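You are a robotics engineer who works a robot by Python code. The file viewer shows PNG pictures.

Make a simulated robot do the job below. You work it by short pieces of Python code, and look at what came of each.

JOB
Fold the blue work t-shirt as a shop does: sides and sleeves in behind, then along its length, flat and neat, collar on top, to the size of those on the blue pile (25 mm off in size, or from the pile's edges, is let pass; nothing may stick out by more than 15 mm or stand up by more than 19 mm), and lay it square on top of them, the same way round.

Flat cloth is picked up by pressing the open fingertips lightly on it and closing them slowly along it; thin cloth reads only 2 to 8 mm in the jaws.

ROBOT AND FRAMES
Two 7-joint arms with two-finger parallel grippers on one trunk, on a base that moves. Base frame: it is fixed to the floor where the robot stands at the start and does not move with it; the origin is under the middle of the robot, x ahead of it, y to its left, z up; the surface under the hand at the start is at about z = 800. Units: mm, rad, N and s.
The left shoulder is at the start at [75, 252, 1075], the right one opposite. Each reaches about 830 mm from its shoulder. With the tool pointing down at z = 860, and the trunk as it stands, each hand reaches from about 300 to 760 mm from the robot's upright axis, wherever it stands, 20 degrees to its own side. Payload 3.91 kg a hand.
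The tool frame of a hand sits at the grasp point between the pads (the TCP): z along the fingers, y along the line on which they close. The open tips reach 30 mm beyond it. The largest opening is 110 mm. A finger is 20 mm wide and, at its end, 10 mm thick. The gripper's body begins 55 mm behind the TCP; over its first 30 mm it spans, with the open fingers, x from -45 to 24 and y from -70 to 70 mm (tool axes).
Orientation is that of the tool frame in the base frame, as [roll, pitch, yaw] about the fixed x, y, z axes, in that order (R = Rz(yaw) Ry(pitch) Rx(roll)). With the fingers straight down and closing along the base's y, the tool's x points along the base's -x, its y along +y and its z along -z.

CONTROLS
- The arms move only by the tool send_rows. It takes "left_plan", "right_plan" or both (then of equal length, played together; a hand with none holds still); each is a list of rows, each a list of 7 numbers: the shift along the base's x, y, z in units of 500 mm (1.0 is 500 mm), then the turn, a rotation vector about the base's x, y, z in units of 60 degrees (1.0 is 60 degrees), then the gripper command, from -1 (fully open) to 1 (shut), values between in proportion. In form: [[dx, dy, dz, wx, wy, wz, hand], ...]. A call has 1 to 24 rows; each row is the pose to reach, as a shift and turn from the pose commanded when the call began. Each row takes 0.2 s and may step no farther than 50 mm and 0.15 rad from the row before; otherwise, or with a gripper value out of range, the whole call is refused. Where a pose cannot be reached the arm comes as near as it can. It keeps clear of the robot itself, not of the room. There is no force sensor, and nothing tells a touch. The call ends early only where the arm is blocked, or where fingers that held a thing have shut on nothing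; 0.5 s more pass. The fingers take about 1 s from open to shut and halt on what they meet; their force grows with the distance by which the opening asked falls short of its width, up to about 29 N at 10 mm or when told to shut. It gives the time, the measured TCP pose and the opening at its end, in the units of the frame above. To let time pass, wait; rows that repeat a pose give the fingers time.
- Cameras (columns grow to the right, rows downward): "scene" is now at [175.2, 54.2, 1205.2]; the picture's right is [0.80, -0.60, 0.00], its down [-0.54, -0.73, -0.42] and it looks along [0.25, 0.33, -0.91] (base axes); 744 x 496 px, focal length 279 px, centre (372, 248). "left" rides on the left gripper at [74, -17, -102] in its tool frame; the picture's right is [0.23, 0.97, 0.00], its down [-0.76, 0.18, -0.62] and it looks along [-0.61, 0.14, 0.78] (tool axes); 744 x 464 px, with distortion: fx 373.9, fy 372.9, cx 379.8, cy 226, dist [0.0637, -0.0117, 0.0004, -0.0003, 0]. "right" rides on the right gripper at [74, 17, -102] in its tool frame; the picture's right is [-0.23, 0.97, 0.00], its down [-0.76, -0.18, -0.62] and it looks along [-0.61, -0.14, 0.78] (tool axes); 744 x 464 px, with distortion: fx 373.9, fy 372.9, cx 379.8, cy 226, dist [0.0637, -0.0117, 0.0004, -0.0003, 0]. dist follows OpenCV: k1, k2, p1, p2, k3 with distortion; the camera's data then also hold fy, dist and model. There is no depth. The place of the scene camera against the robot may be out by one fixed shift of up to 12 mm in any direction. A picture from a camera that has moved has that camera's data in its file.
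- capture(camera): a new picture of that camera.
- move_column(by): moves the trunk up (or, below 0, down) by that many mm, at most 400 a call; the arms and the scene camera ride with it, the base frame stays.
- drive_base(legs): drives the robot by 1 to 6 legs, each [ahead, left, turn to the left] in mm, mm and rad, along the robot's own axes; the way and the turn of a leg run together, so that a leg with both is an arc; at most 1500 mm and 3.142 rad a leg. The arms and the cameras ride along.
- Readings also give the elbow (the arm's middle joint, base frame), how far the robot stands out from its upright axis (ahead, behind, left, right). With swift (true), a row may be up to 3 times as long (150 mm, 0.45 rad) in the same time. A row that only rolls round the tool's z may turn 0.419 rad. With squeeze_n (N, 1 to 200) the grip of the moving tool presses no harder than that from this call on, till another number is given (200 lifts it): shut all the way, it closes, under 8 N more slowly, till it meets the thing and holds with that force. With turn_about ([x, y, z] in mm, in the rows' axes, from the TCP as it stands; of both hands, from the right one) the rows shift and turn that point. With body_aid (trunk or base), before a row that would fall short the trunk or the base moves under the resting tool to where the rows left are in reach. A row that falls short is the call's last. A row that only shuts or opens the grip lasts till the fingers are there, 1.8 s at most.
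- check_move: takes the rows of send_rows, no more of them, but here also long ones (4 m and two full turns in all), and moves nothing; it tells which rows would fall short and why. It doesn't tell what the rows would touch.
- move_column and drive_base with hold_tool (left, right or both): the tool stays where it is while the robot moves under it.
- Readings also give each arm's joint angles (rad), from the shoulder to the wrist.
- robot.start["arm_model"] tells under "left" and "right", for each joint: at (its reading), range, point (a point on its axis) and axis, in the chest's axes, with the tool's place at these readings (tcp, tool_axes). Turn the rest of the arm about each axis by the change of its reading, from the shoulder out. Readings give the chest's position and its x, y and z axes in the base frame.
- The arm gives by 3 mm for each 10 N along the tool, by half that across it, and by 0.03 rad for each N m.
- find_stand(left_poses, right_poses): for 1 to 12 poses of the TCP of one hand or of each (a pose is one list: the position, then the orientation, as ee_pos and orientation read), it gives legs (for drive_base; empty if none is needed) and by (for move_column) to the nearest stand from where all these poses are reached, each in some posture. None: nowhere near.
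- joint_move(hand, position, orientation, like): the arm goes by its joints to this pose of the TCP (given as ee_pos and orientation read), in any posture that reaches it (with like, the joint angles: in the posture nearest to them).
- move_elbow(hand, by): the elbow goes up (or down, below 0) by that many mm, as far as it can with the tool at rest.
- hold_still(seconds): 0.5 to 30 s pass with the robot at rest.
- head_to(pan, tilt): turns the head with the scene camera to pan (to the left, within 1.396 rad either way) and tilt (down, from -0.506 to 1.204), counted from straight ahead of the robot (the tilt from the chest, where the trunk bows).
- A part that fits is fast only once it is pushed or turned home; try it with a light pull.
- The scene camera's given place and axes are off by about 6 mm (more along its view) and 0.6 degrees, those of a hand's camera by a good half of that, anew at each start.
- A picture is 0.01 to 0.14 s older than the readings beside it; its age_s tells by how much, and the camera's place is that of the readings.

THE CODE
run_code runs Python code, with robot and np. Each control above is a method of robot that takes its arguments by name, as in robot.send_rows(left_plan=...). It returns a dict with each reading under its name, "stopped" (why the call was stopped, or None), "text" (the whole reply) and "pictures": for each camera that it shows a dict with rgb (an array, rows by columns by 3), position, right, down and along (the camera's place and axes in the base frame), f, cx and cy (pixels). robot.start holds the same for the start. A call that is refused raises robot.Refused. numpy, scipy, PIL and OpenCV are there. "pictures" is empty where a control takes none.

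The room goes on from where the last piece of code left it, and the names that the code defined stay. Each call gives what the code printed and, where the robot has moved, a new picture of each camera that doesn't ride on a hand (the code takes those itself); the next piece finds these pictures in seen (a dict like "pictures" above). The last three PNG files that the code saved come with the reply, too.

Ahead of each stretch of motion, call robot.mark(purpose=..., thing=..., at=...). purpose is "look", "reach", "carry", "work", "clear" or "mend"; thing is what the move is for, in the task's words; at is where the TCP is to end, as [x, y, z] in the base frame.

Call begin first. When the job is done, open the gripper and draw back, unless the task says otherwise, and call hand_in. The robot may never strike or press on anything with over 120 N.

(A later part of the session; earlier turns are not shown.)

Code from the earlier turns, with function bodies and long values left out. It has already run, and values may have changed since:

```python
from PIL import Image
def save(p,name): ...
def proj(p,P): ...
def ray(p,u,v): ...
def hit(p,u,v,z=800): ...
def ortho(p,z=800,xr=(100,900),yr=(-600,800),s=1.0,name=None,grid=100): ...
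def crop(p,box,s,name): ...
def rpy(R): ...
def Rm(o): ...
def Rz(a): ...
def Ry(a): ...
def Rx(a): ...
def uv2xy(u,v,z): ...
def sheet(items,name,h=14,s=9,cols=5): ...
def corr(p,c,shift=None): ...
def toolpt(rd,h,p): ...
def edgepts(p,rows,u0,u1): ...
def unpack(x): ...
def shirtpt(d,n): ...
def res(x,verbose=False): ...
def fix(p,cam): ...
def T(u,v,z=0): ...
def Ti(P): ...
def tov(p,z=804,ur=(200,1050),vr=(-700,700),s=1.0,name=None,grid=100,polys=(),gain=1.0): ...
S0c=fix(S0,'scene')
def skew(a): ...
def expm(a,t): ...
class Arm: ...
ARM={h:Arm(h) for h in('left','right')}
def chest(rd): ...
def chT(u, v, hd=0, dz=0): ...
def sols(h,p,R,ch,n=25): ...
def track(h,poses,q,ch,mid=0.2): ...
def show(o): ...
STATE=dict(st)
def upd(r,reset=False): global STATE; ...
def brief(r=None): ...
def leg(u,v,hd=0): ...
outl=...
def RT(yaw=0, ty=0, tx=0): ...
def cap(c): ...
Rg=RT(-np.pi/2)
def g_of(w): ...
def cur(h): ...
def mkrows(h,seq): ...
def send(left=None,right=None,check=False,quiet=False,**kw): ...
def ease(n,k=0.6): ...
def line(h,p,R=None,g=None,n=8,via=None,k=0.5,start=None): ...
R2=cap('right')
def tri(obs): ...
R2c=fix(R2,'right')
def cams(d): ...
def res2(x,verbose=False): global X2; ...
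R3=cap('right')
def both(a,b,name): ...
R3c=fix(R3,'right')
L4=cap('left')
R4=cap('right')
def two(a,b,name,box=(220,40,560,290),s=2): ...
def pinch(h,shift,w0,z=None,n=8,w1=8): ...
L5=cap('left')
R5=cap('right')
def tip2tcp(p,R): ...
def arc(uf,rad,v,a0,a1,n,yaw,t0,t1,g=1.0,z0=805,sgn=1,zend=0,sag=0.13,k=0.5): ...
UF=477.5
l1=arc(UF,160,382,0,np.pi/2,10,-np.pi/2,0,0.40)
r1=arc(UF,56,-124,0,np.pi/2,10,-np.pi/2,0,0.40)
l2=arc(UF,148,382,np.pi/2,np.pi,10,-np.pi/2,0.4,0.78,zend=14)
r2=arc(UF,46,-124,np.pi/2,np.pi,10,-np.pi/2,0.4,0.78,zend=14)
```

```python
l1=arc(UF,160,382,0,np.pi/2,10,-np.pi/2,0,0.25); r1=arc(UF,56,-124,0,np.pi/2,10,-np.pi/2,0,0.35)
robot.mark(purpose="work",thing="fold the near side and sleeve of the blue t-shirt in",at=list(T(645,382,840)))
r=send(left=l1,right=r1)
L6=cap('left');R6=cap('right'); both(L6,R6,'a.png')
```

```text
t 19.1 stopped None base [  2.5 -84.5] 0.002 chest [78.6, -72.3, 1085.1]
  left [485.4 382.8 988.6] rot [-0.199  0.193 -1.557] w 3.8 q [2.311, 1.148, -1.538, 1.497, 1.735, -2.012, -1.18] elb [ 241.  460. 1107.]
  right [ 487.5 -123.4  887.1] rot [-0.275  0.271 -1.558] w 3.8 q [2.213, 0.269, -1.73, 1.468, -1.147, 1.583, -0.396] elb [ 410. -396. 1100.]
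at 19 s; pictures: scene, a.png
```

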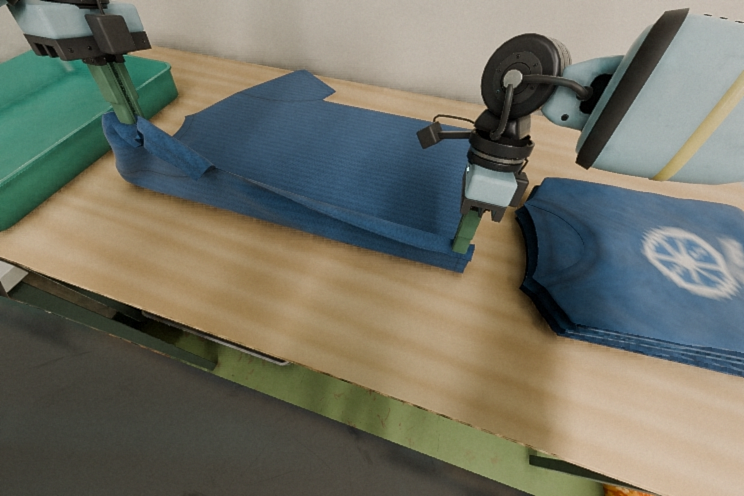

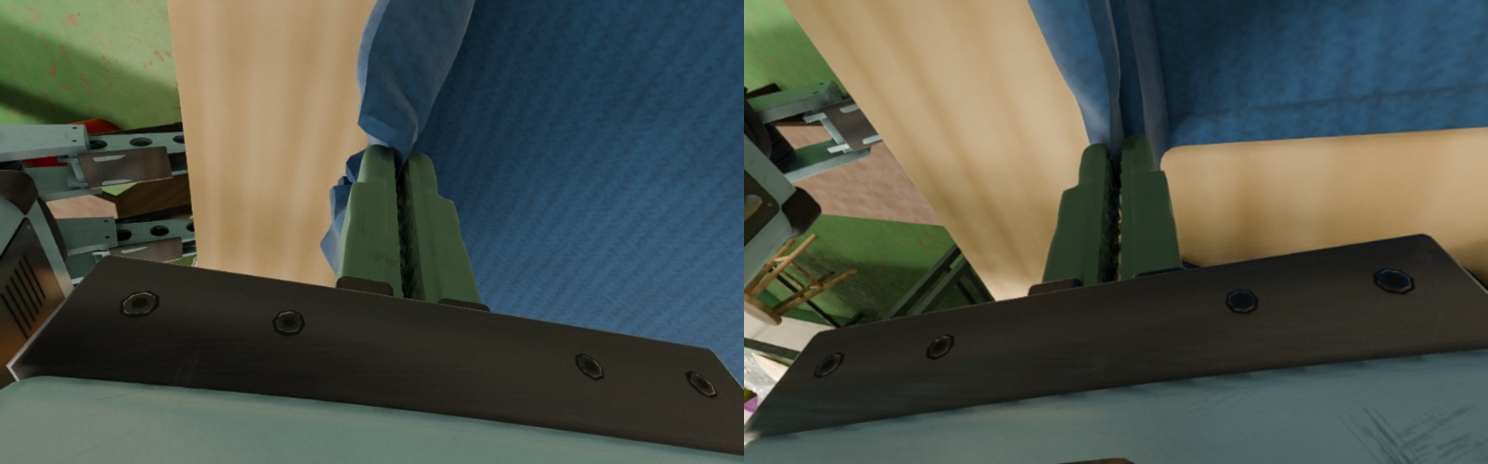

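```python
L6c=fix(L6,'left');R6c=fix(R6,'right')
print('trunk right corner',tri([(R2c,67,263),(R6c,77,209)]))
for uv in[(36,177),(62,235),(68,272)]: print(uv,[Ti(hit(L6c,*uv,z)).round(0) for z in(750,800,830,860)])
print('box corner',tri([(R2c,90,198),(R3c,29,218)]), tri([(R2c,138,258),(R3c,118,311)]))
sheet([(R2,67,263,'c'),(R6,77,209,'c'),(R2,90,198,'box'),(R3,29,218,'box'),(R3,120,311,'box'),(R6,195,224,'box')],'a.png',h=40,s=5,cols=3)
print([Ti(hit(R6c,195,224,z)).round(0) for z in(0,200,300,400,450)],[Ti(hit(R3c,122,313,z)).round(0) for z in(0,200,300,400,450)],[Ti(hit(R2c,90,198,z)).round(0) for z in(0,200,300,400,450)],[Ti(hit(S0c,622,486,z)).round(0) for z in(0,200,300,400,450)])
```

```text
trunk right corner (array([ -15.9, -250. ,  749.1]), [array([-0.7, -1.1]), array([0.5, 1.2])])
(36, 177) [array([ -2.,  78., 750.]), array([ 70., 133., 800.]), array([114., 166., 830.]), array([157., 199., 860.])]
(62, 235) [array([  3., -24., 750.]), array([ 75.,  46., 800.]), array([117.,  88., 830.]), array([160., 130., 860.])]
(68, 272) [array([ -13., -114.,  750.]), array([ 61., -31., 800.]), array([105.,  19., 830.]), array([149.,  69., 860.])]
box corner (array([-323.1, -343.5,  357.6]), [array([-2.1, -3.1]), array([2.8, 3.8])]) (array([-137.3, -433.7,  531.8]), [array([13. ,  2.8]), array([-16.6,  -2.3])])
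[array([-1024.,  -968.,     0.]), array([-703., -780.,  200.]), array([-543., -686.,  300.]), array([-383., -592.,  400.]), array([-303., -545.,  450.])] [array([-802., -971.,    0.]), array([-543., -776.,  200.]), array([-414., -678.,  300.]), array([-284., -580.,  400.]), array([-220., -532.,  450.])] [array([-691., -516.,    0.]), array([-486., -424.,  200.]), array([-384., -379.,  300.]), array([-281., -333.,  400.]), array([-230., -310.,  450.])] [array([  37., -878.,    0.]), array([  67., -737.,  200.]), array([  82., -667.,  300.]), array([  97., -596.,  400.]), array([ 105., -561.,  450.])]
at 19 s; pictures: a.png
```

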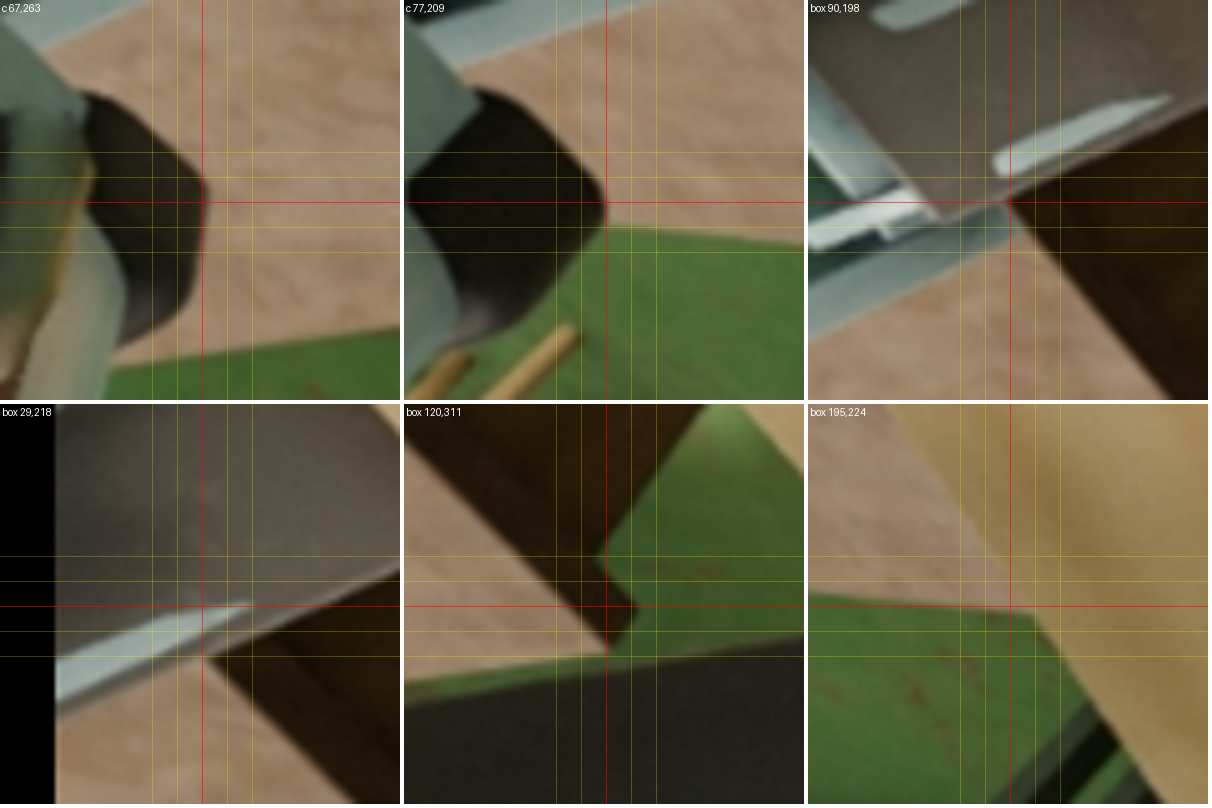

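```python
qLc=np.array(STATE['left_joint angles']); qRc=np.array(STATE['right_joint angles'])
def reach(h,p,R,ch,q):
    q,e,er,P=ARM[h].ik(np.array(p,float),R,q,ch,it=80,mid=0.2); return q,e,er,np.linalg.norm(P[5]-P[1])
for s in [(200,120,0),(200,80,-.12),(195,70,-.2),(190,70,-.26)]:
    ch=chT(*s); print(s,'trunk corner u',(np.array([s[0],s[1],0])+Rz(s[2])@[15,166,0]).round(0)[:2],'toe',(np.array([s[0],s[1],0])+Rz(s[2])@[110,160,0]).round(0)[:2])
    for h,p,R,q in[('left',(930,382,833),Rg,qLc),('right',(830,-124,831),Rg,qRc),('left',tip2tcp((550,382,925),RT(-1.571,.3)),RT(-1.571,.3),qLc),('right',tip2tcp((500,-124,850),RT(-1.571,.45)),RT(-1.571,.45),qRc),('left',(600,382,840),Rg,qLc),('left',tip2tcp((600,382,820),RT(-1.571,-.3)),RT(-1.571,-.3),qLc),('right',tip2tcp((700,-124,820),RT(-1.571,-.7)),RT(-1.571,-.7),qRc)]:
        q,e,er,dist=reach(h,p,R,ch,q); print('   ',h,np.round(p),q.round(2),round(e,1),round(dist))
```

```text
(200, 120, 0) trunk corner u [215. 286.] toe [310. 280.]
    left [930 382 833] [ 1.99  0.22 -1.31  0.44  1.3  -1.53 -1.37] 17.9 638
    right [ 830 -124  831] [ 2.11  0.56 -1.73  1.21 -1.52  1.41 -0.92] 0.0 561
    left [559. 382. 954.] [ 2.27  1.06 -1.55  2.19  2.   -1.78 -0.39] 0.0 348
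    right [ 513. -124.  877.] [ 2.19  1.03 -1.74  2.27 -1.19  1.61 -0.35] 0.0 325
    left [600 382 840] [ 2.02  1.08 -1.62  2.25  1.45 -1.5  -0.4 ] 0.0 331
    left [591. 382. 849.] [ 1.99  1.18 -1.61  2.48  1.12 -1.43 -0.24] 0.0 267
    right [ 681. -124.  843.] [ 2.11  1.05 -1.89  2.36 -2.54  1.25 -0.03] 0.1 299
(200, 80, -0.12) trunk corner u [235. 243.] toe [328. 226.]
    left [930 382 833] [ 2.02  0.47 -1.53  0.53  1.53 -1.5  -1.39] 0.0 633
    right [ 830 -124  831] [ 2.1   0.25 -1.73  0.98 -1.49  1.42 -0.97] 0.0 594
    left [559. 382. 954.] [ 2.23  1.37 -1.48  2.27  1.99 -1.85 -0.48] 0.0 325
    right [ 513. -124.  877.] [ 2.19  0.73 -1.75  2.14 -1.16  1.57 -0.31] 0.0 360
    left [600 382 840] [ 1.98  1.41 -1.59  2.33  1.45 -1.48 -0.52] 0.0 308
    left [591. 382. 849.] [ 2.01  1.52 -1.66  2.48  1.17 -1.33 -0.44] 14.7 265
    right [ 681. -124.  843.] [ 2.15  0.73 -1.91  2.24 -2.49  1.27  0.05] 0.1 333
(195, 70, -0.2) trunk corner u [243. 230.] toe [335. 205.]
    left [930 382 833] [ 2.02  0.67 -1.53  0.7   1.54 -1.49 -1.33] 0.0 622
    right [ 830 -124  831] [ 2.08  0.03 -1.72  0.72 -1.48  1.44 -1.09] 0.0 620
    left [559. 382. 954.] [ 2.19  1.53 -1.43  2.31  1.98 -1.89 -0.52] 0.0 315
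    right [ 513. -124.  877.] [ 2.2   0.58 -1.75  2.04 -1.14  1.57 -0.35] 0.0 387
    left [600 382 840] [ 1.95  1.57 -1.58  2.37  1.45 -1.45 -0.57] 0.0 299
    left [591. 382. 849.] [ 2.03  1.69 -1.69  2.48  1.2  -1.29 -0.53] 20.4 265
    right [ 681. -124.  843.] [ 2.15  0.59 -1.9   2.14 -2.45  1.23  0.03] 0.0 360
(190, 70, -0.26) trunk corner u [247. 227.] toe [337. 196.]
    left [930 382 833] [ 2.01  0.78 -1.53  0.79  1.54 -1.49 -1.3 ] 0.0 614
    right [ 830 -124  831] [ 2.05 -0.21 -1.7   0.33 -1.48  1.47 -1.29] 0.0 641
    left [559. 382. 954.] [ 2.16  1.63 -1.39  2.33  1.98 -1.89 -0.54] 0.0 309
    right [ 513. -124.  877.] [ 2.21  0.49 -1.75  1.96 -1.14  1.58 -0.4 ] 0.0 407
    left [600 382 840] [ 1.94  1.67 -1.58  2.39  1.45 -1.43 -0.59] 0.0 293
    left [591. 382. 849.] [ 2.05  1.79 -1.71  2.48  1.21 -1.27 -0.57] 24.3 265
    right [ 681. -124.  843.] [ 2.15  0.5  -1.89  2.07 -2.43  1.2  -0.01] 0.0 380
at 19 s; pictures: none, as the robot has not moved
```

```python
A1=np.radians(120)
l2=arc(UF,156,382,np.pi/2,A1,4,-np.pi/2,0.25,0.32,zend=8); r2=arc(UF,54,-124,np.pi/2,A1,4,-np.pi/2,0.35,0.5,zend=10)
r=send(left=l2,right=r2)
lg=leg(195,75,-0.12); print(lg)
r=robot.drive_base(legs=[lg],hold_tool='both'); upd(r,True); brief(); print(r['text'][:300])
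L7=cap('left');R7=cap('right'); both(L7,R7,'a.png')
```

```text
t 21.2 stopped None base [  2.5 -84.5] 0.002 chest [78.2, -72.3, 1086.4]
  left [555.5 382.9 957. ] rot [-0.249  0.245 -1.554] w 3.8 q [2.327, 0.895, -1.744, 1.091, 1.752, -1.929, -1.372] elb [ 307.  410. 1119.]
  right [ 515.3 -123.4  879.3] rot [-0.394  0.387 -1.539] w 3.8 q [2.152, 0.173, -1.726, 1.176, -1.066, 1.719, -0.562] elb [ 416. -363. 1082.]
[182.91116568779375, 170.63251732521346, -0.12199999999999997]
t 28.8 stopped stopped in leg 1: the robot was blocked (the scanner: something stands in the base's way); the commanded pose is now the measured one base [154.4  37.7] -0.093 chest [203.3, 69.6, 1085.1]
  left [556.6 381.2 957.2] rot [-0.251  0.25  -1.55 ] w 3.8 q [2.375, 1.318, -1.662, 2.058, 1.948, -1.888, -0.681] elb [ 389.  588. 1100.]
  right [ 516.3 -124.9  878.5] rot [-0.397  0.391 -1.535] w 3.8 q [2.187, 0.585, -1.742, 1.932, -1.091, 1.597, -0.346] elb [ 484. -403. 1089.]
t: 28.8
left_ee_pos: [483.6, 470.4, 957.2]
left_orientation: [-2.822, 0.0, 1.748]
left_grip_width: 3.8
left_joint angles: [2.375, 1.318, -1.662, 2.058, 1.948, -1.888, -0.681]
left_elbow: [282.9, 645.1, 1100.1]
right_ee_pos: [530.0, -35.2, 878.5]
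right_orientation: [-2.639, 0.004, 1.742]
right_grip_w
at 29 s; pictures: scene, a.png
```

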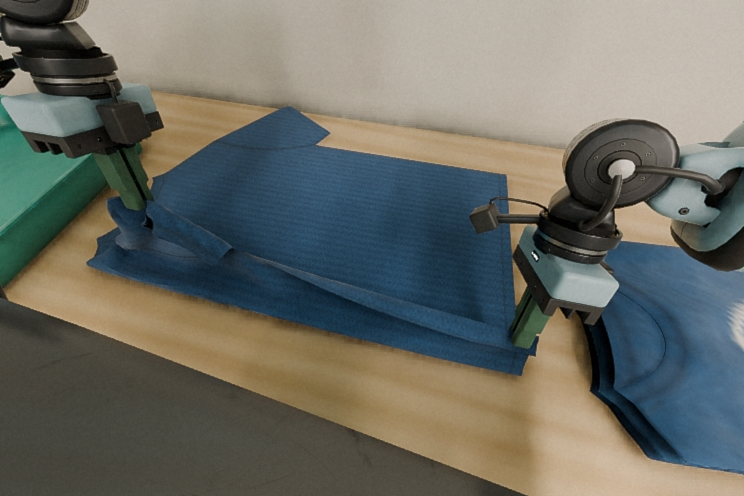

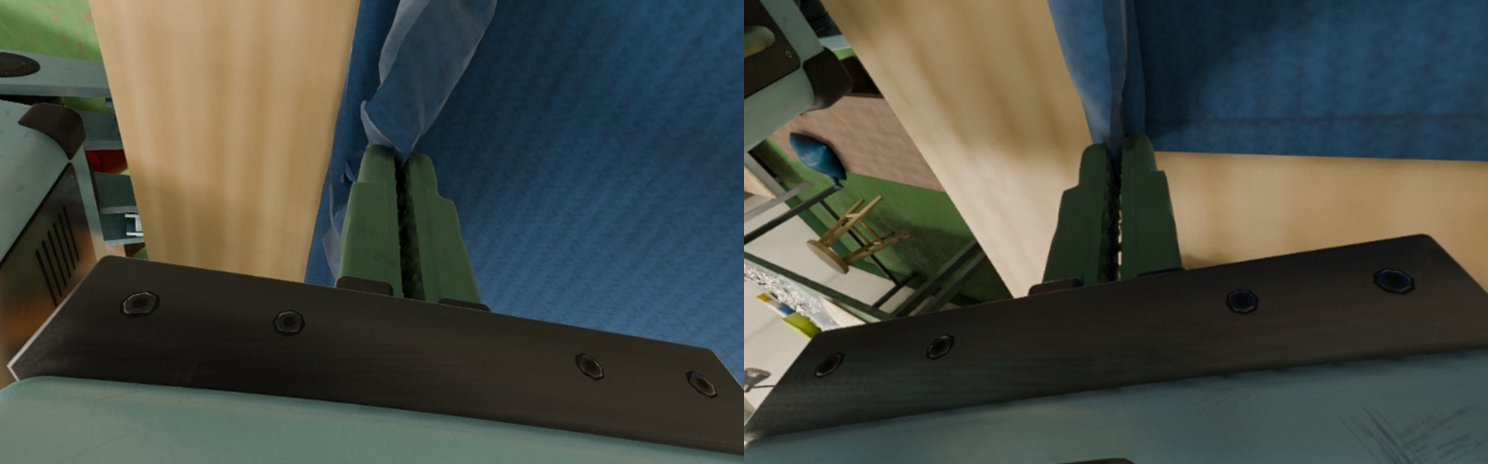

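```python
def tipof(h):
    p,R,g=cur(h); return p+30*R[:,2]
def tline(h,tip,R,g=None,n=8,via=None,k=0.5):
    p0,R0_,g0=cur(h)
    sq=line(h,tip,R,g,n,via,k,start=(tipof(h),R0_,g0))
    return [(tip2tcp(p,Rr),Rr,gg) for p,Rr,gg in sq]
Rl=RT(-np.pi/2,0.78)
l3=tline('left',(626,382,820),Rl,n=8,via=(612,382,890)); r3=tline('right',(526,-124,819),Rl,n=8,via=(520,-124,840))
send(left=l3,right=r3,check=True)
r=send(left=l3,right=r3)
L8=cap('left');R8=cap('right'); both(L8,R8,'a.png')
def look(name='b.png',z=808,ur=(300,1020),vr=(-300,650),s=1.4,grid=50,polys=(),gain=1.3):
    p=fix(cap('scene'),'scene'); tov(p,z=z,ur=ur,vr=vr,s=s,grid=grid,name=name,polys=polys,gain=gain); return p
Sx=look(polys=[outl,[(UF,-200),(UF,600)]])
```

```text
every row is in reach
t 31.1 stopped None base [154.3  37.6] -0.093 chest [203.3, 69.6, 1083.4]
  left [646.9 381.7 841.4] rot [-0.604  0.611 -1.484] w 3.8 q [2.155, 0.866, -1.936, 1.302, 2.054, -1.939, -1.058] elb [ 510.  496. 1070.]
  right [ 546.9 -124.3  840.9] rot [-0.608  0.61  -1.487] w 3.8 q [2.059, 0.461, -1.773, 1.583, -0.965, 1.752, -0.541] elb [ 505. -367. 1048.]
at 31 s; pictures: scene, a.png, b.png
```

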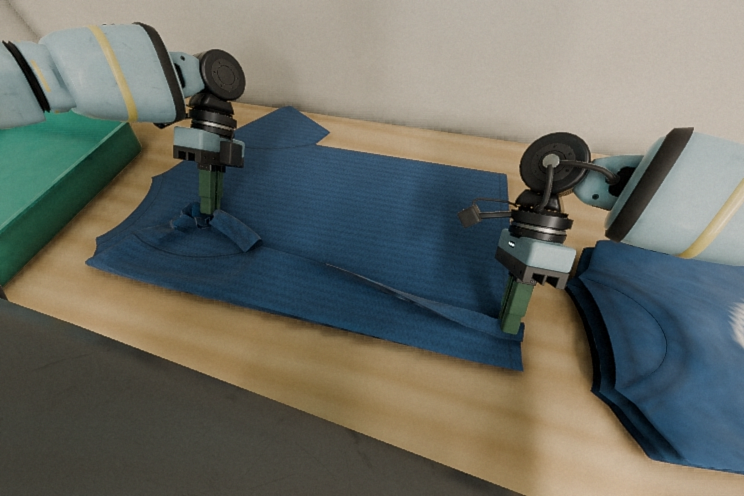

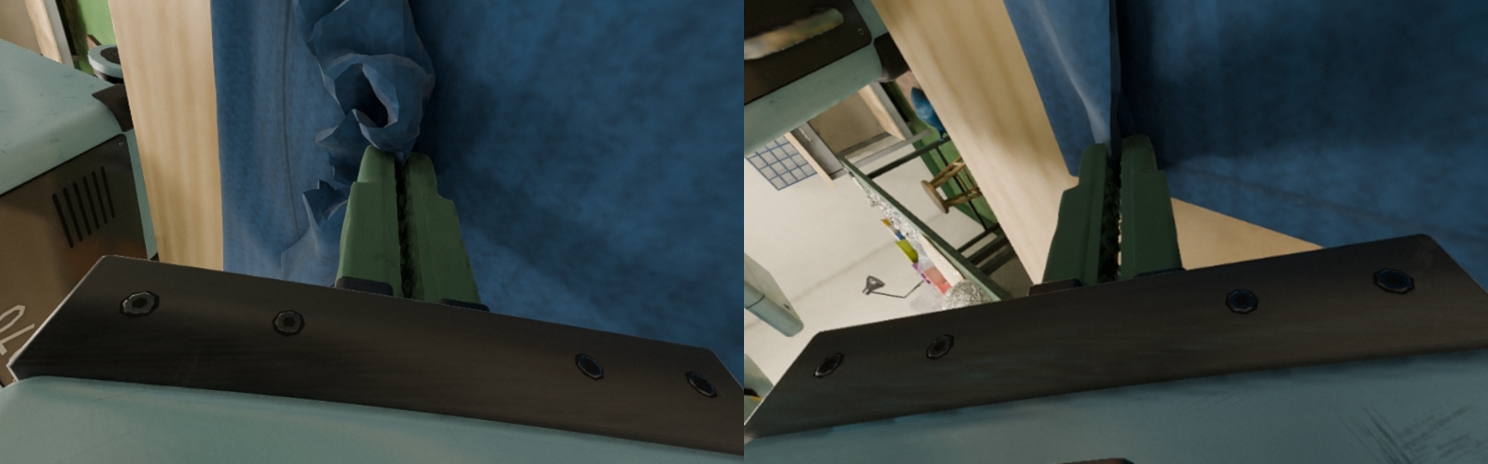

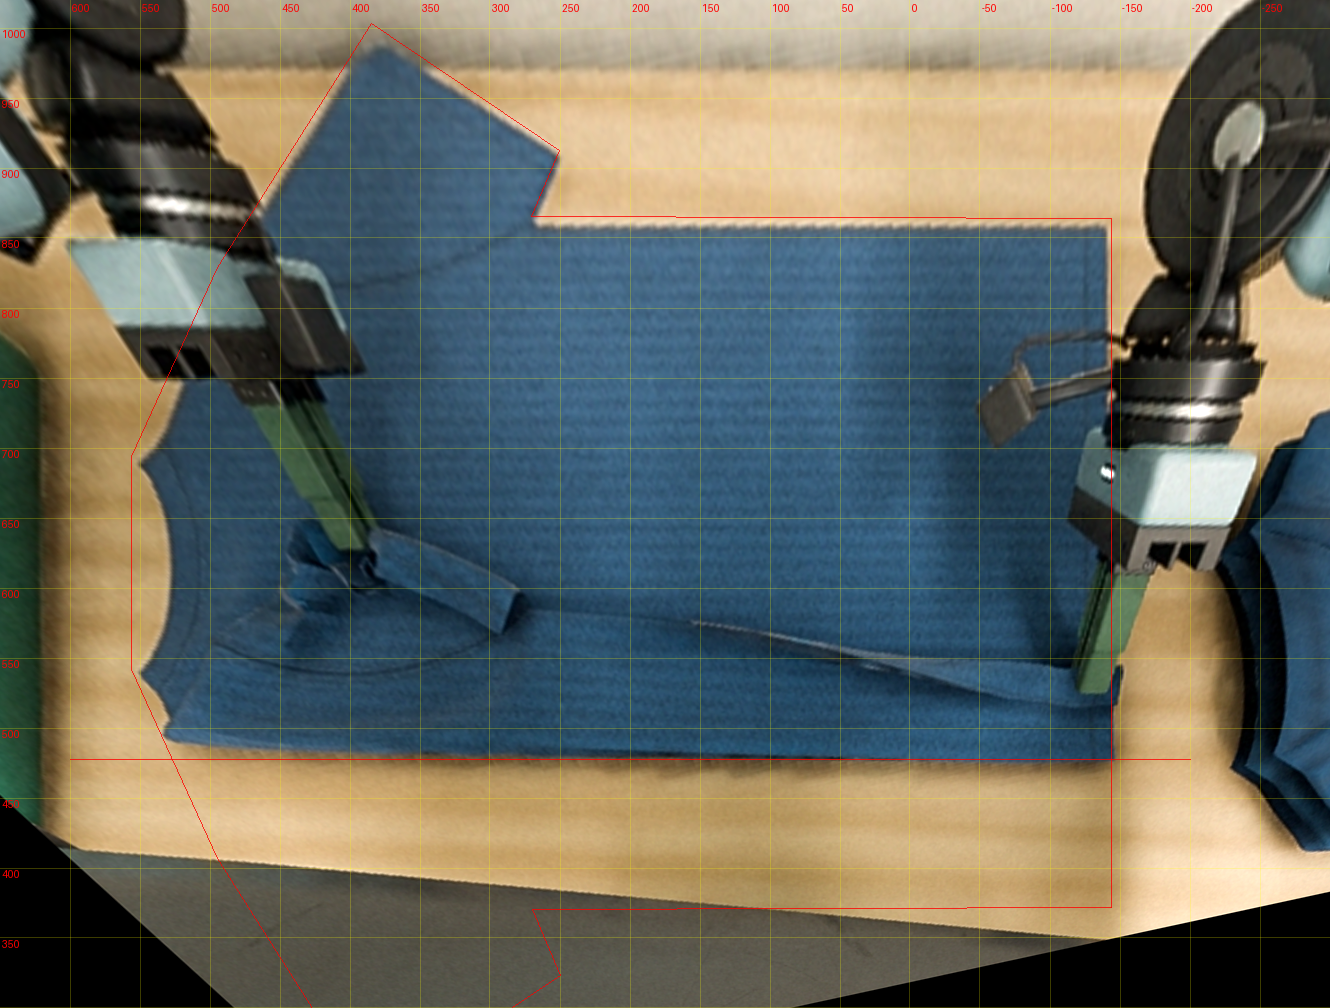

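```python
robot.mark(purpose="clear",thing="near flap of the blue t-shirt",at=list(T(720,382,900)))
def rel(h,v,u0,R):
    pts=[(u0,v,822,12),(u0,v,825,20),(u0+6,v,826,22),(u0+18,v,826,22),(u0+34,v,826,22),(u0+52,v,828,22),(u0+68,v,840,25),(u0+80,v,865,30),(u0+85,v,890,36)]
    return [(tip2tcp(p[:3],RT(-np.pi/2,0.78-max(0,i-5)*0.13)),RT(-np.pi/2,0.78-max(0,i-5)*0.13),g_of(p[3])) for i,p in enumerate(pts)]
r=send(left=rel('left',382,626,Rl),right=rel('right',-124,526,Rl))
L8=cap('left');R8=cap('right'); both(L8,R8,'a.png')
Sx=look(polys=[outl,[(UF,-200),(UF,600)]],z=806)
```

```text
t 33.4 stopped None base [154.4  37.7] -0.093 chest [204.7, 69.9, 1081.0]
  left [723.3 382.1 917. ] rot [-0.307  0.306 -1.547] w 35.7 q [2.384, 0.85, -1.943, 1.267, 1.962, -1.806, -1.094] elb [ 508.  493. 1121.]
  right [ 623.4 -123.6  917.7] rot [-0.309  0.307 -1.553] w 36.0 q [2.276, 0.454, -1.716, 1.559, -1.105, 1.707, -0.559] elb [ 504. -365. 1113.]
at 33 s; pictures: scene, a.png, b.png
```

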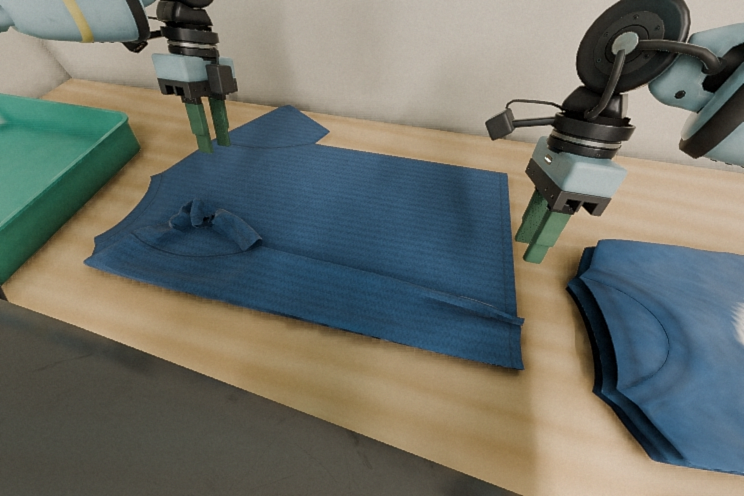

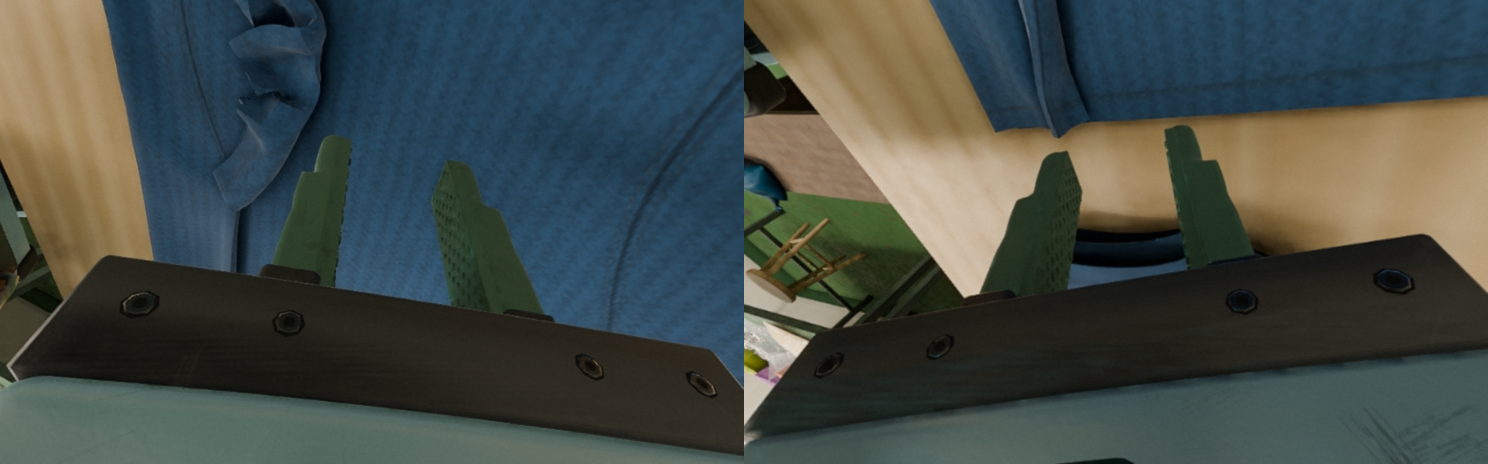

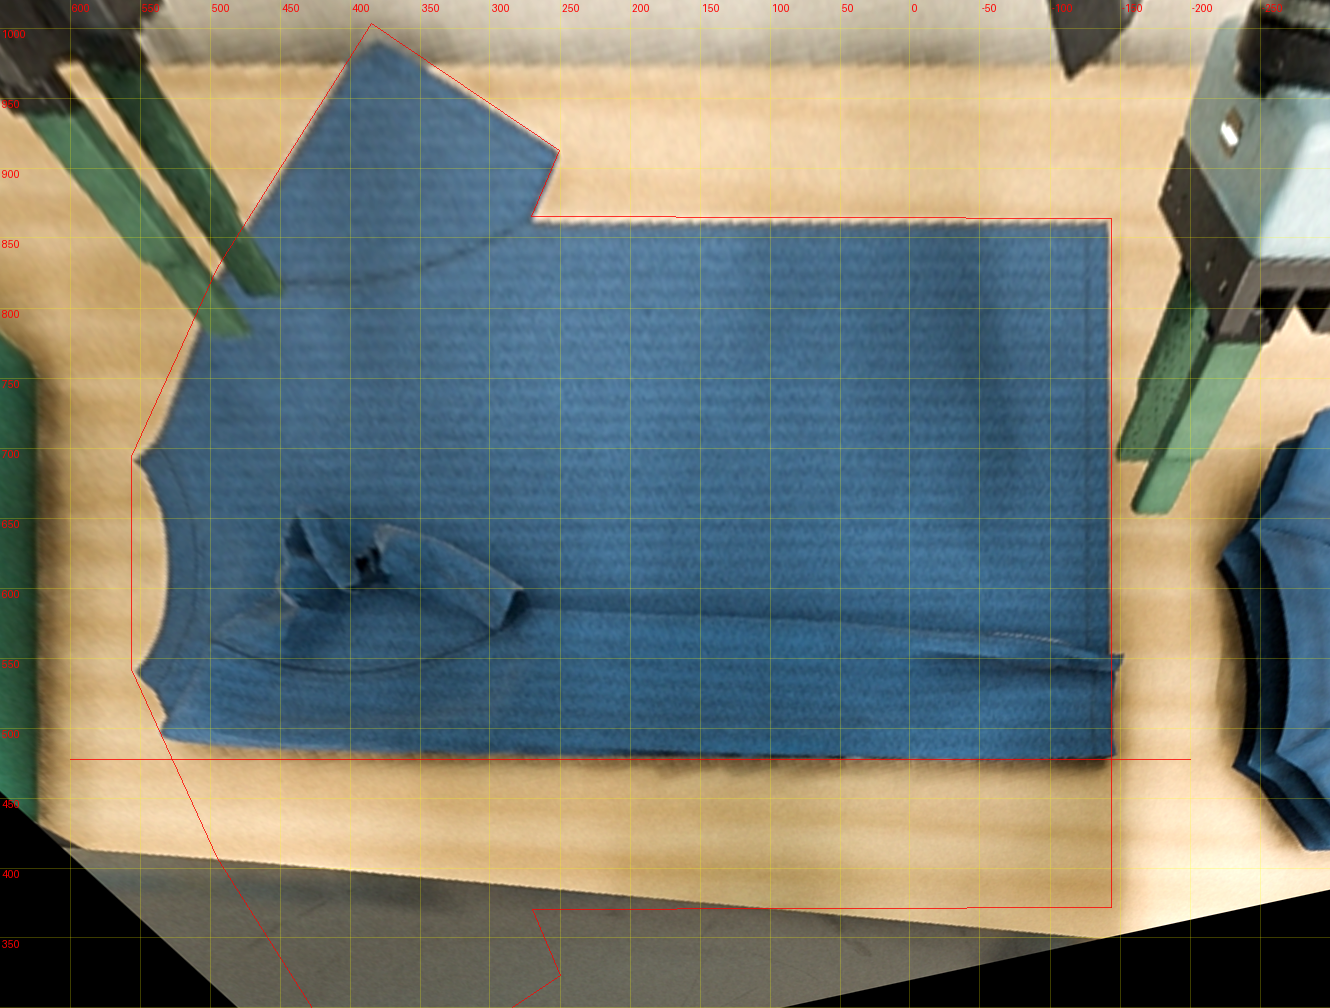

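```python
crop(L8,(140,0,400,260),5,'a.png'); crop(Sx,(120,170,300,280),7,'b.png'); 
A=Image.fromarray(R8['rgb']).crop((200,0,400,170)).resize((1000,850),Image.BICUBIC); B=Image.fromarray(Sx['rgb']).crop((470,280,540,380)).resize((595,850),Image.BICUBIC)
Image.fromarray(np.clip(np.hstack([A,B])*1.4,0,255).astype(np.uint8)).save('c.png')
```

```text
at 33 s; pictures: a.png, b.png, c.png
```

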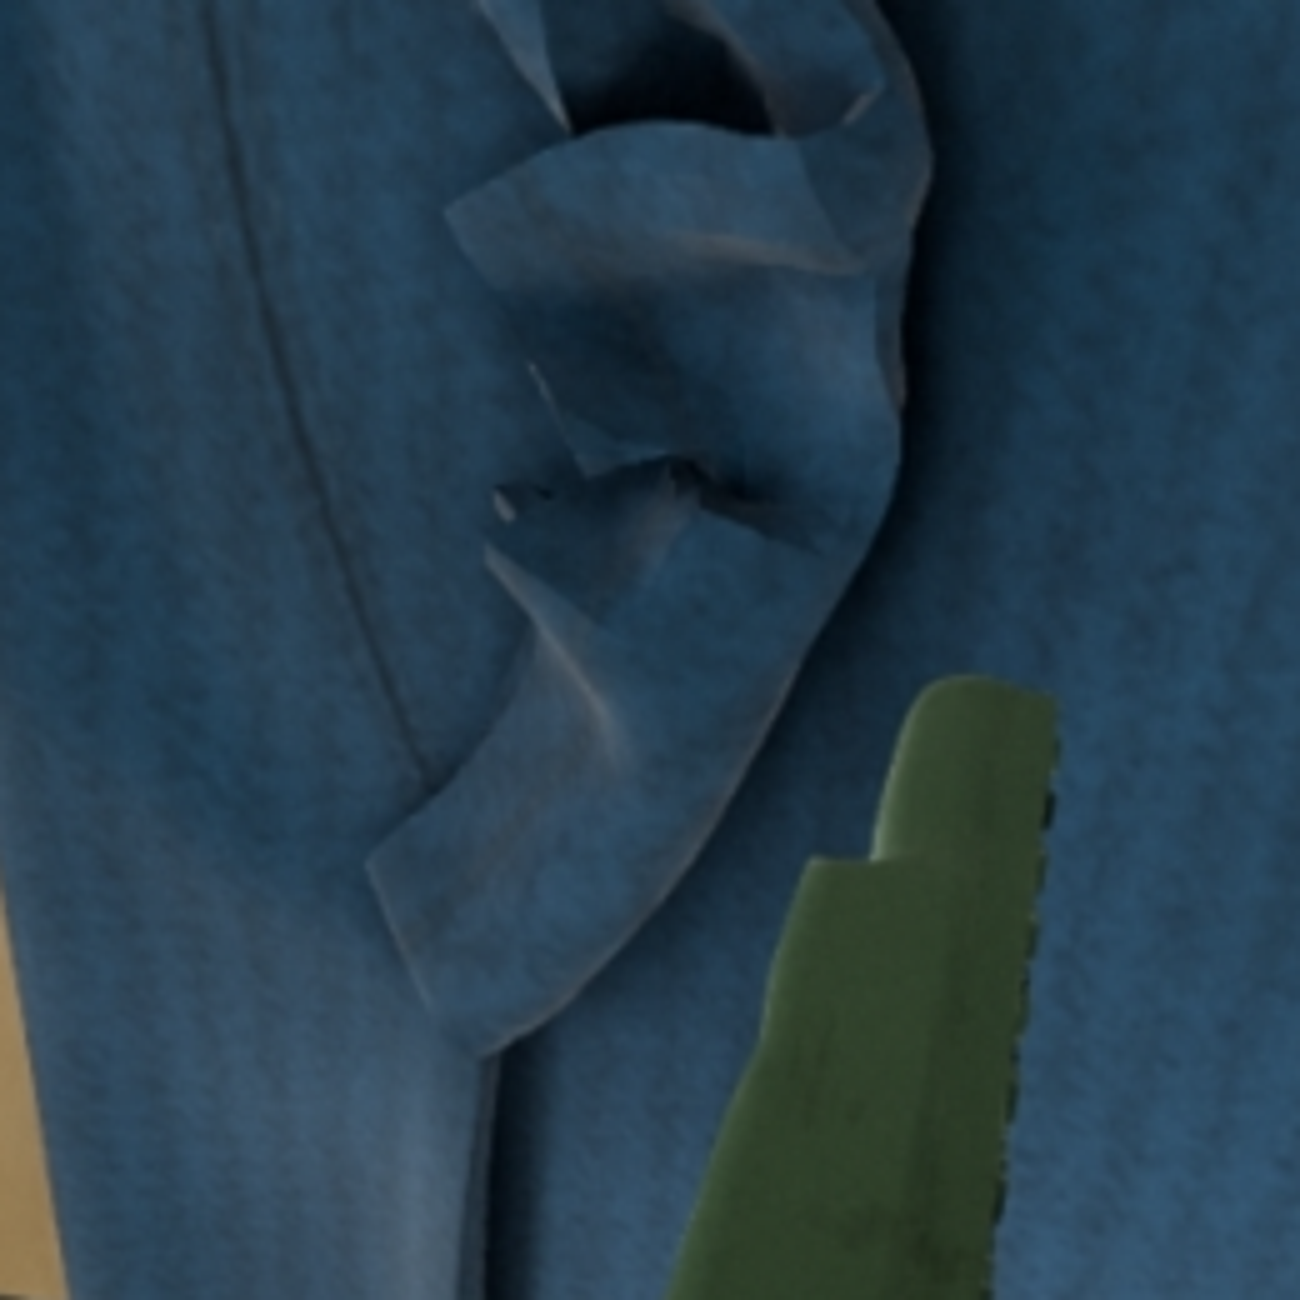

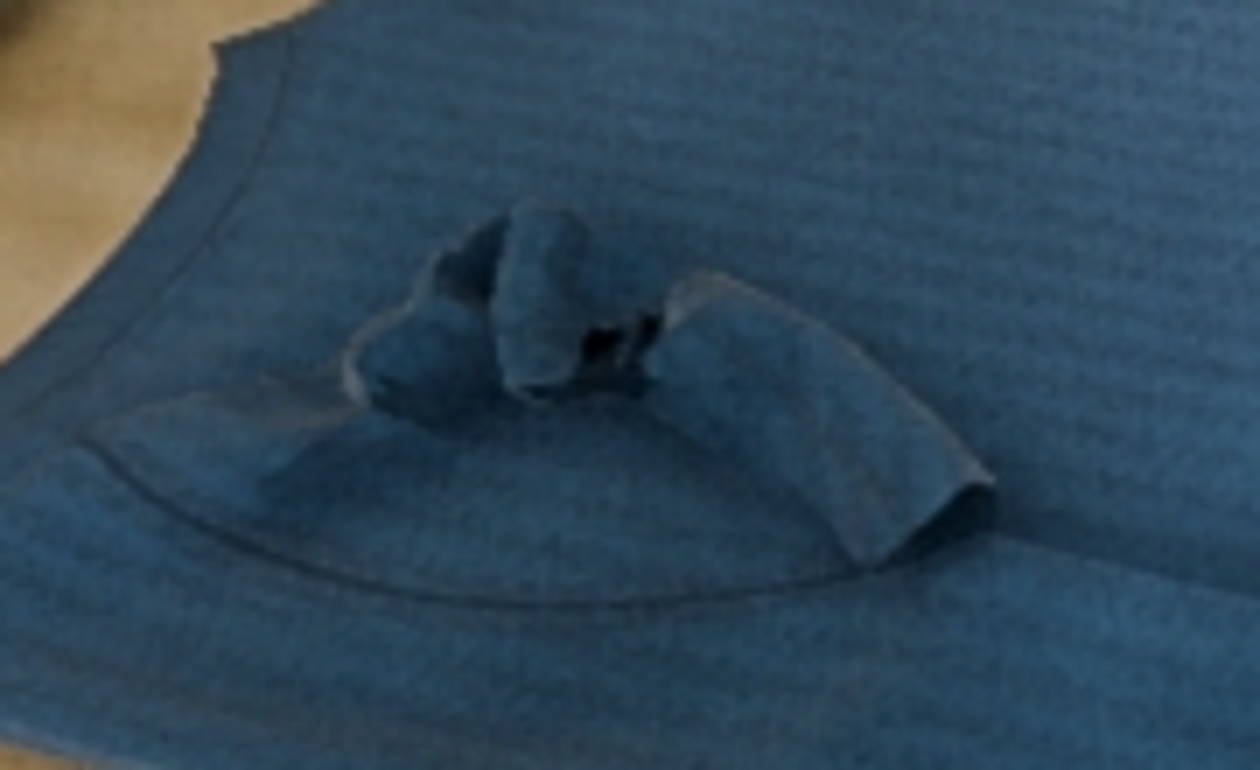

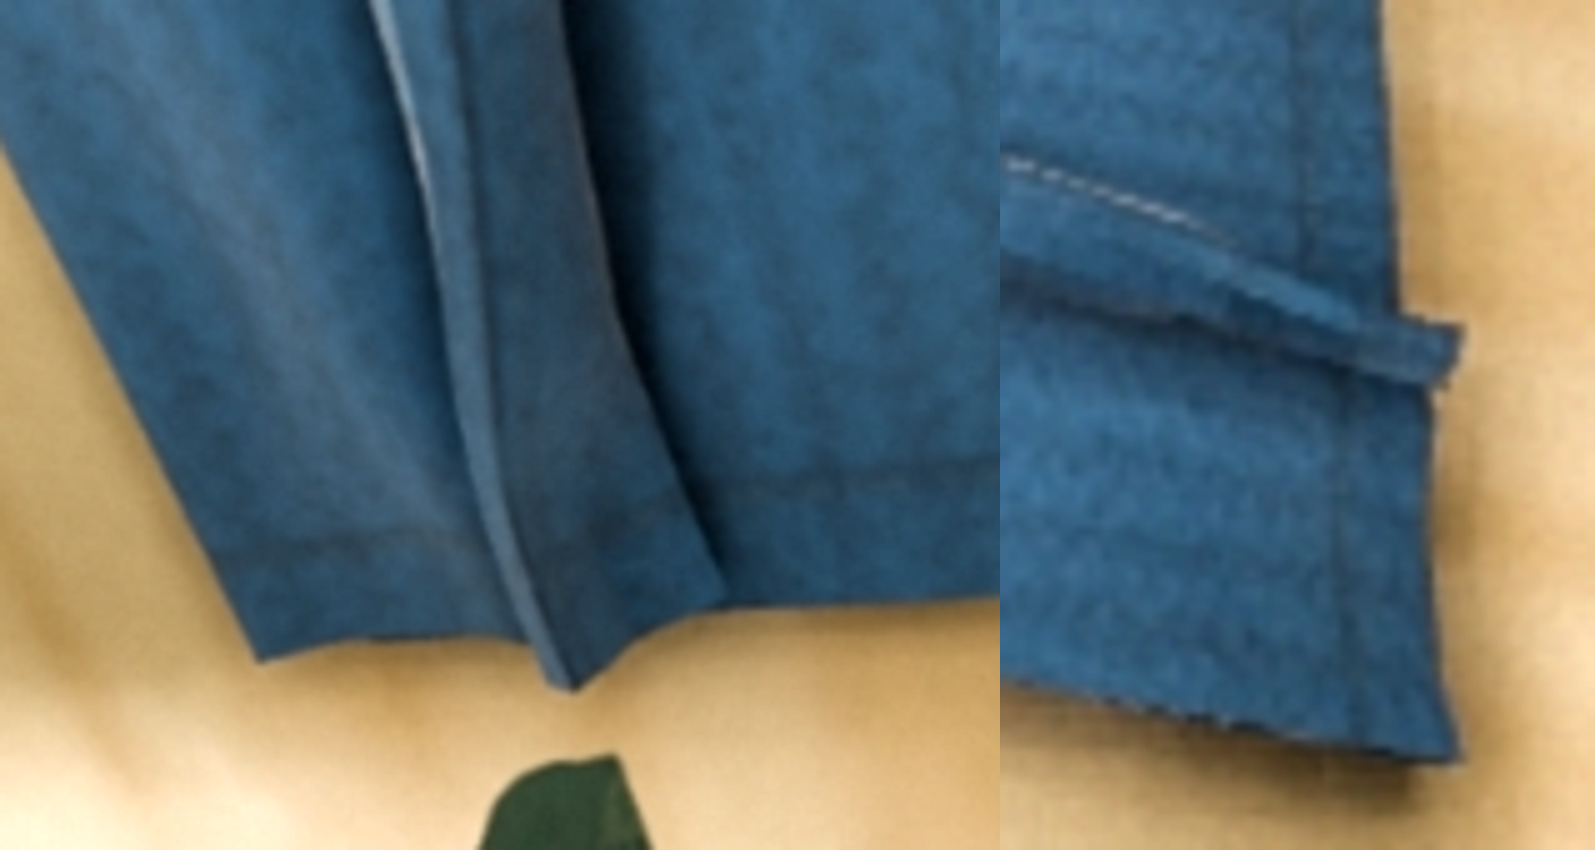

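```python
L8c=fix(L8,'left');R8c=fix(R8,'right')
print('low corner',tri([(L8c,213.2,172.6),(Sx,243.8,250.3)]))
print('tip',tri([(L8c,228.6,41.6),(Sx,193.8,226.4)]))
print('tip alt',tri([(L8c,228.6,41.6),(Sx,192,201)]))
print('underarm fold',tri([(L8c,236.5,210.5),(Sx,261.5,239)]))
print('ridge',tri([(R8c,314.6,137.6),(Sx,524,317.8)]))
print('ridge b',tri([(R8c,309,135),(Sx,522,325)]))
print('fold corner',tri([(R8c,251.5,131.8),(Sx,524,369.3)]))
print('edge',Ti(hit(R8c,345,120,808)))
for z in(815,825,835):
    print(z,Ti(hit(L8c,228.6,41.6,z)).round(0),proj(Sx,hit(L8c,228.6,41.6,z)).round(1))
tov(L8c,z=822,ur=(500,720),vr=(220,460),s=4,grid=20,name='a.png',gain=1.6)
tov(Sx,z=822,ur=(500,720),vr=(220,520),s=4,grid=20,name='b.png',gain=1.6)
```

```text
low corner (array([562.6, 283.3, 823.5]), [array([-0.4, -0.5]), array([ 0.3, -0.1])])
tip (array([584.4, 381.1, 828.7]), [array([0.3, 0.3]), array([-0.1,  0. ])])
tip alt (array([611.8, 389.3, 857.6]), [array([6.7, 8.4]), array([-3. ,  0.5])])
underarm fold (array([586.4, 262.4, 828.2]), [array([-0.5, -0.7]), array([ 0.4, -0.2])])
ridge (array([ 541.2, -139.6,  832.8]), [array([-0. , -0.5]), array([0.3, 0. ])])
ridge b (array([ 533.1, -140. ,  826.6]), [array([-0.2, -1.8]), array([0.9, 0. ])])
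fold corner (array([ 477.8, -141.9,  817.3]), [array([-0. , -0.3]), array([0.2, 0. ])])
edge [ 549.578 -141.183  808.   ]
815 [573. 376. 815.] [196.9 237.4]
825 [581. 380. 825.] [194.5 229.5]
835 [589. 384. 835.] [192.  221.5]
at 33 s; pictures: a.png, b.png
```

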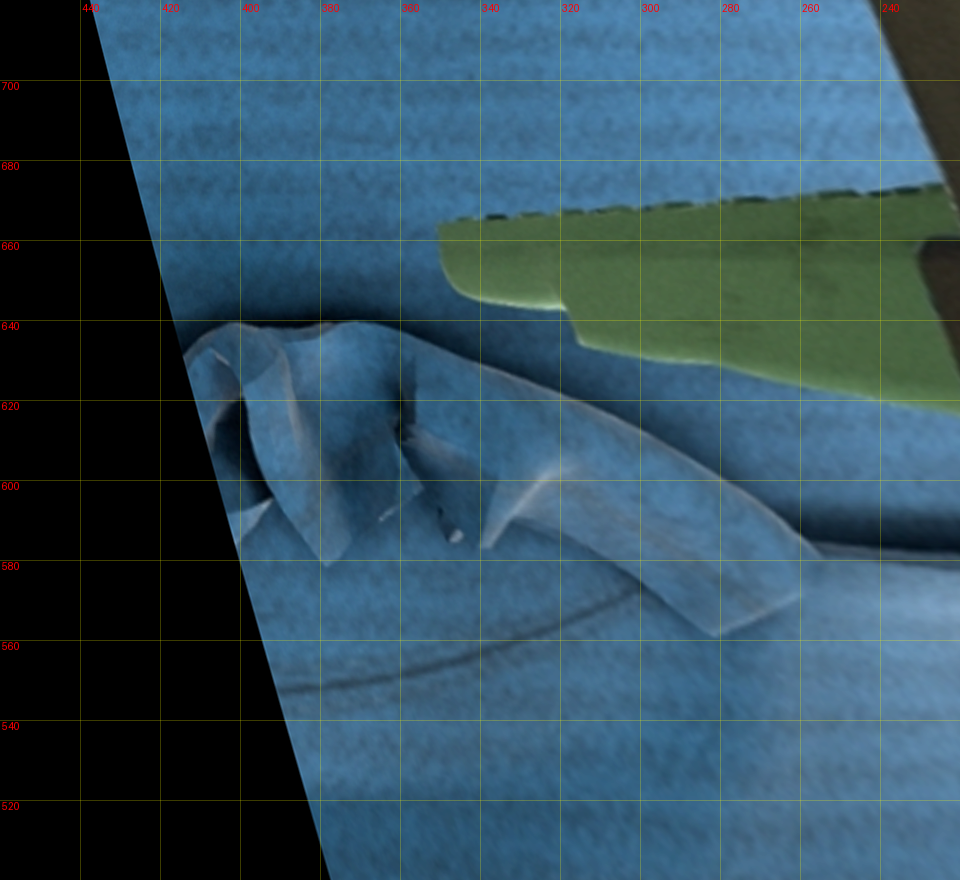

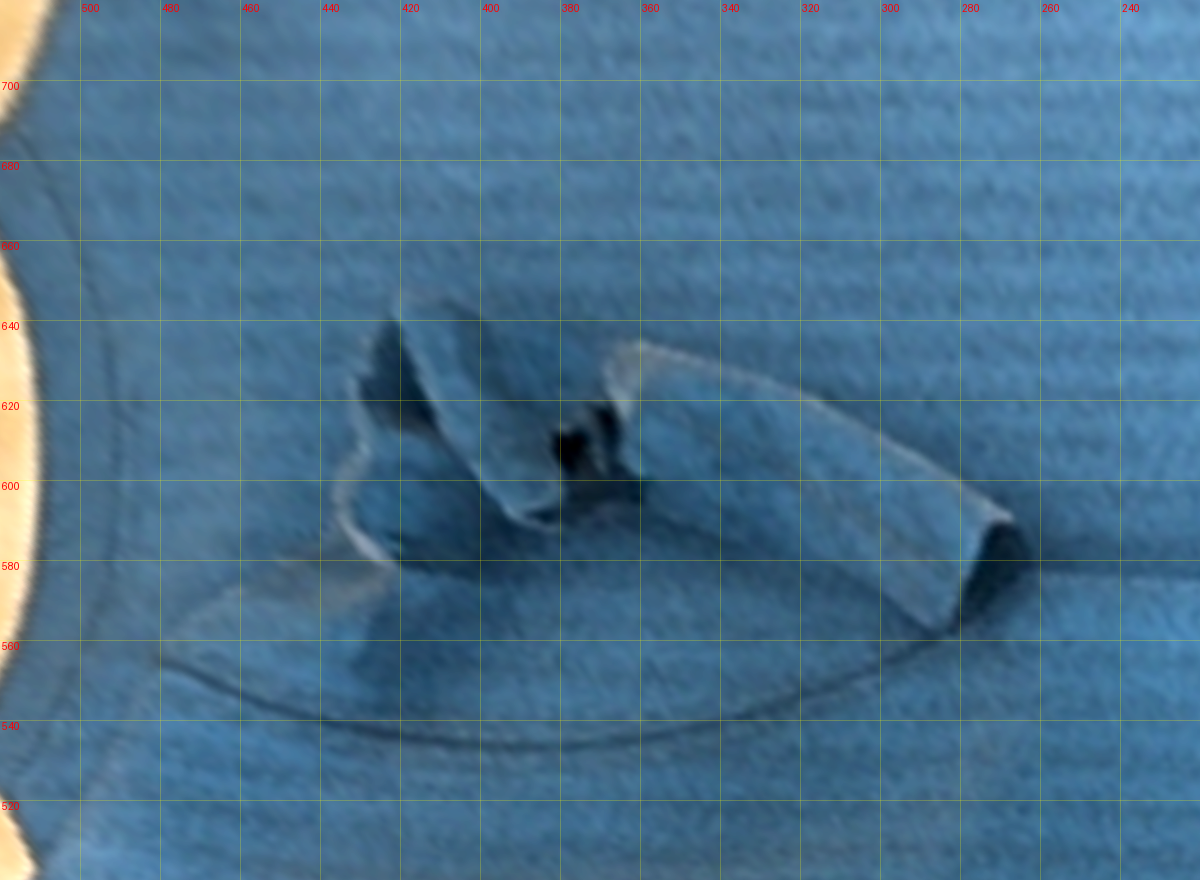

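```python
robot.mark(purpose="mend",thing="bunched near sleeve and ridge at the near hem corner",at=list(T(590,381,850)))
Rl=RT(0,-0.2)
l=tline('left',(585,381,862),Rl,g_of(36),n=13,k=0.3); rr=tline('right',(533,-122,850),Rg,g_of(26),n=13,k=0.3)
send(left=l,right=rr,check=True)
r=send(left=l,right=rr)
L9=cap('left');R9=cap('right'); L9c=fix(L9,'left');R9c=fix(R9,'right')
def gain(p,g=1.6):
    q=dict(p); q['rgb']=np.clip(p['rgb']*g,0,255).astype(np.uint8); return q
crop(gain(L9),(220,0,560,270),4,'a.png'); crop(gain(R9),(220,0,560,270),4,'b.png')
```

```text
every row is in reach
t 36.5 stopped None base [154.3  37.6] -0.093 chest [203.6, 69.8, 1081.5]
  left [578.8 381.  891.4] rot [ 0.    -0.204 -0.001] w 35.7 q [2.501, 1.51, -1.936, 2.346, 1.433, -1.44, 0.932] elb [ 331.  609. 1079.]
  right [ 532.6 -121.3  879.8] rot [ 0.    -0.002 -1.573] w 27.3 q [2.311, 0.644, -1.777, 2.217, -1.508, 1.408, -0.106] elb [ 470. -419. 1118.]
at 36 s; pictures: scene, a.png, b.png
```

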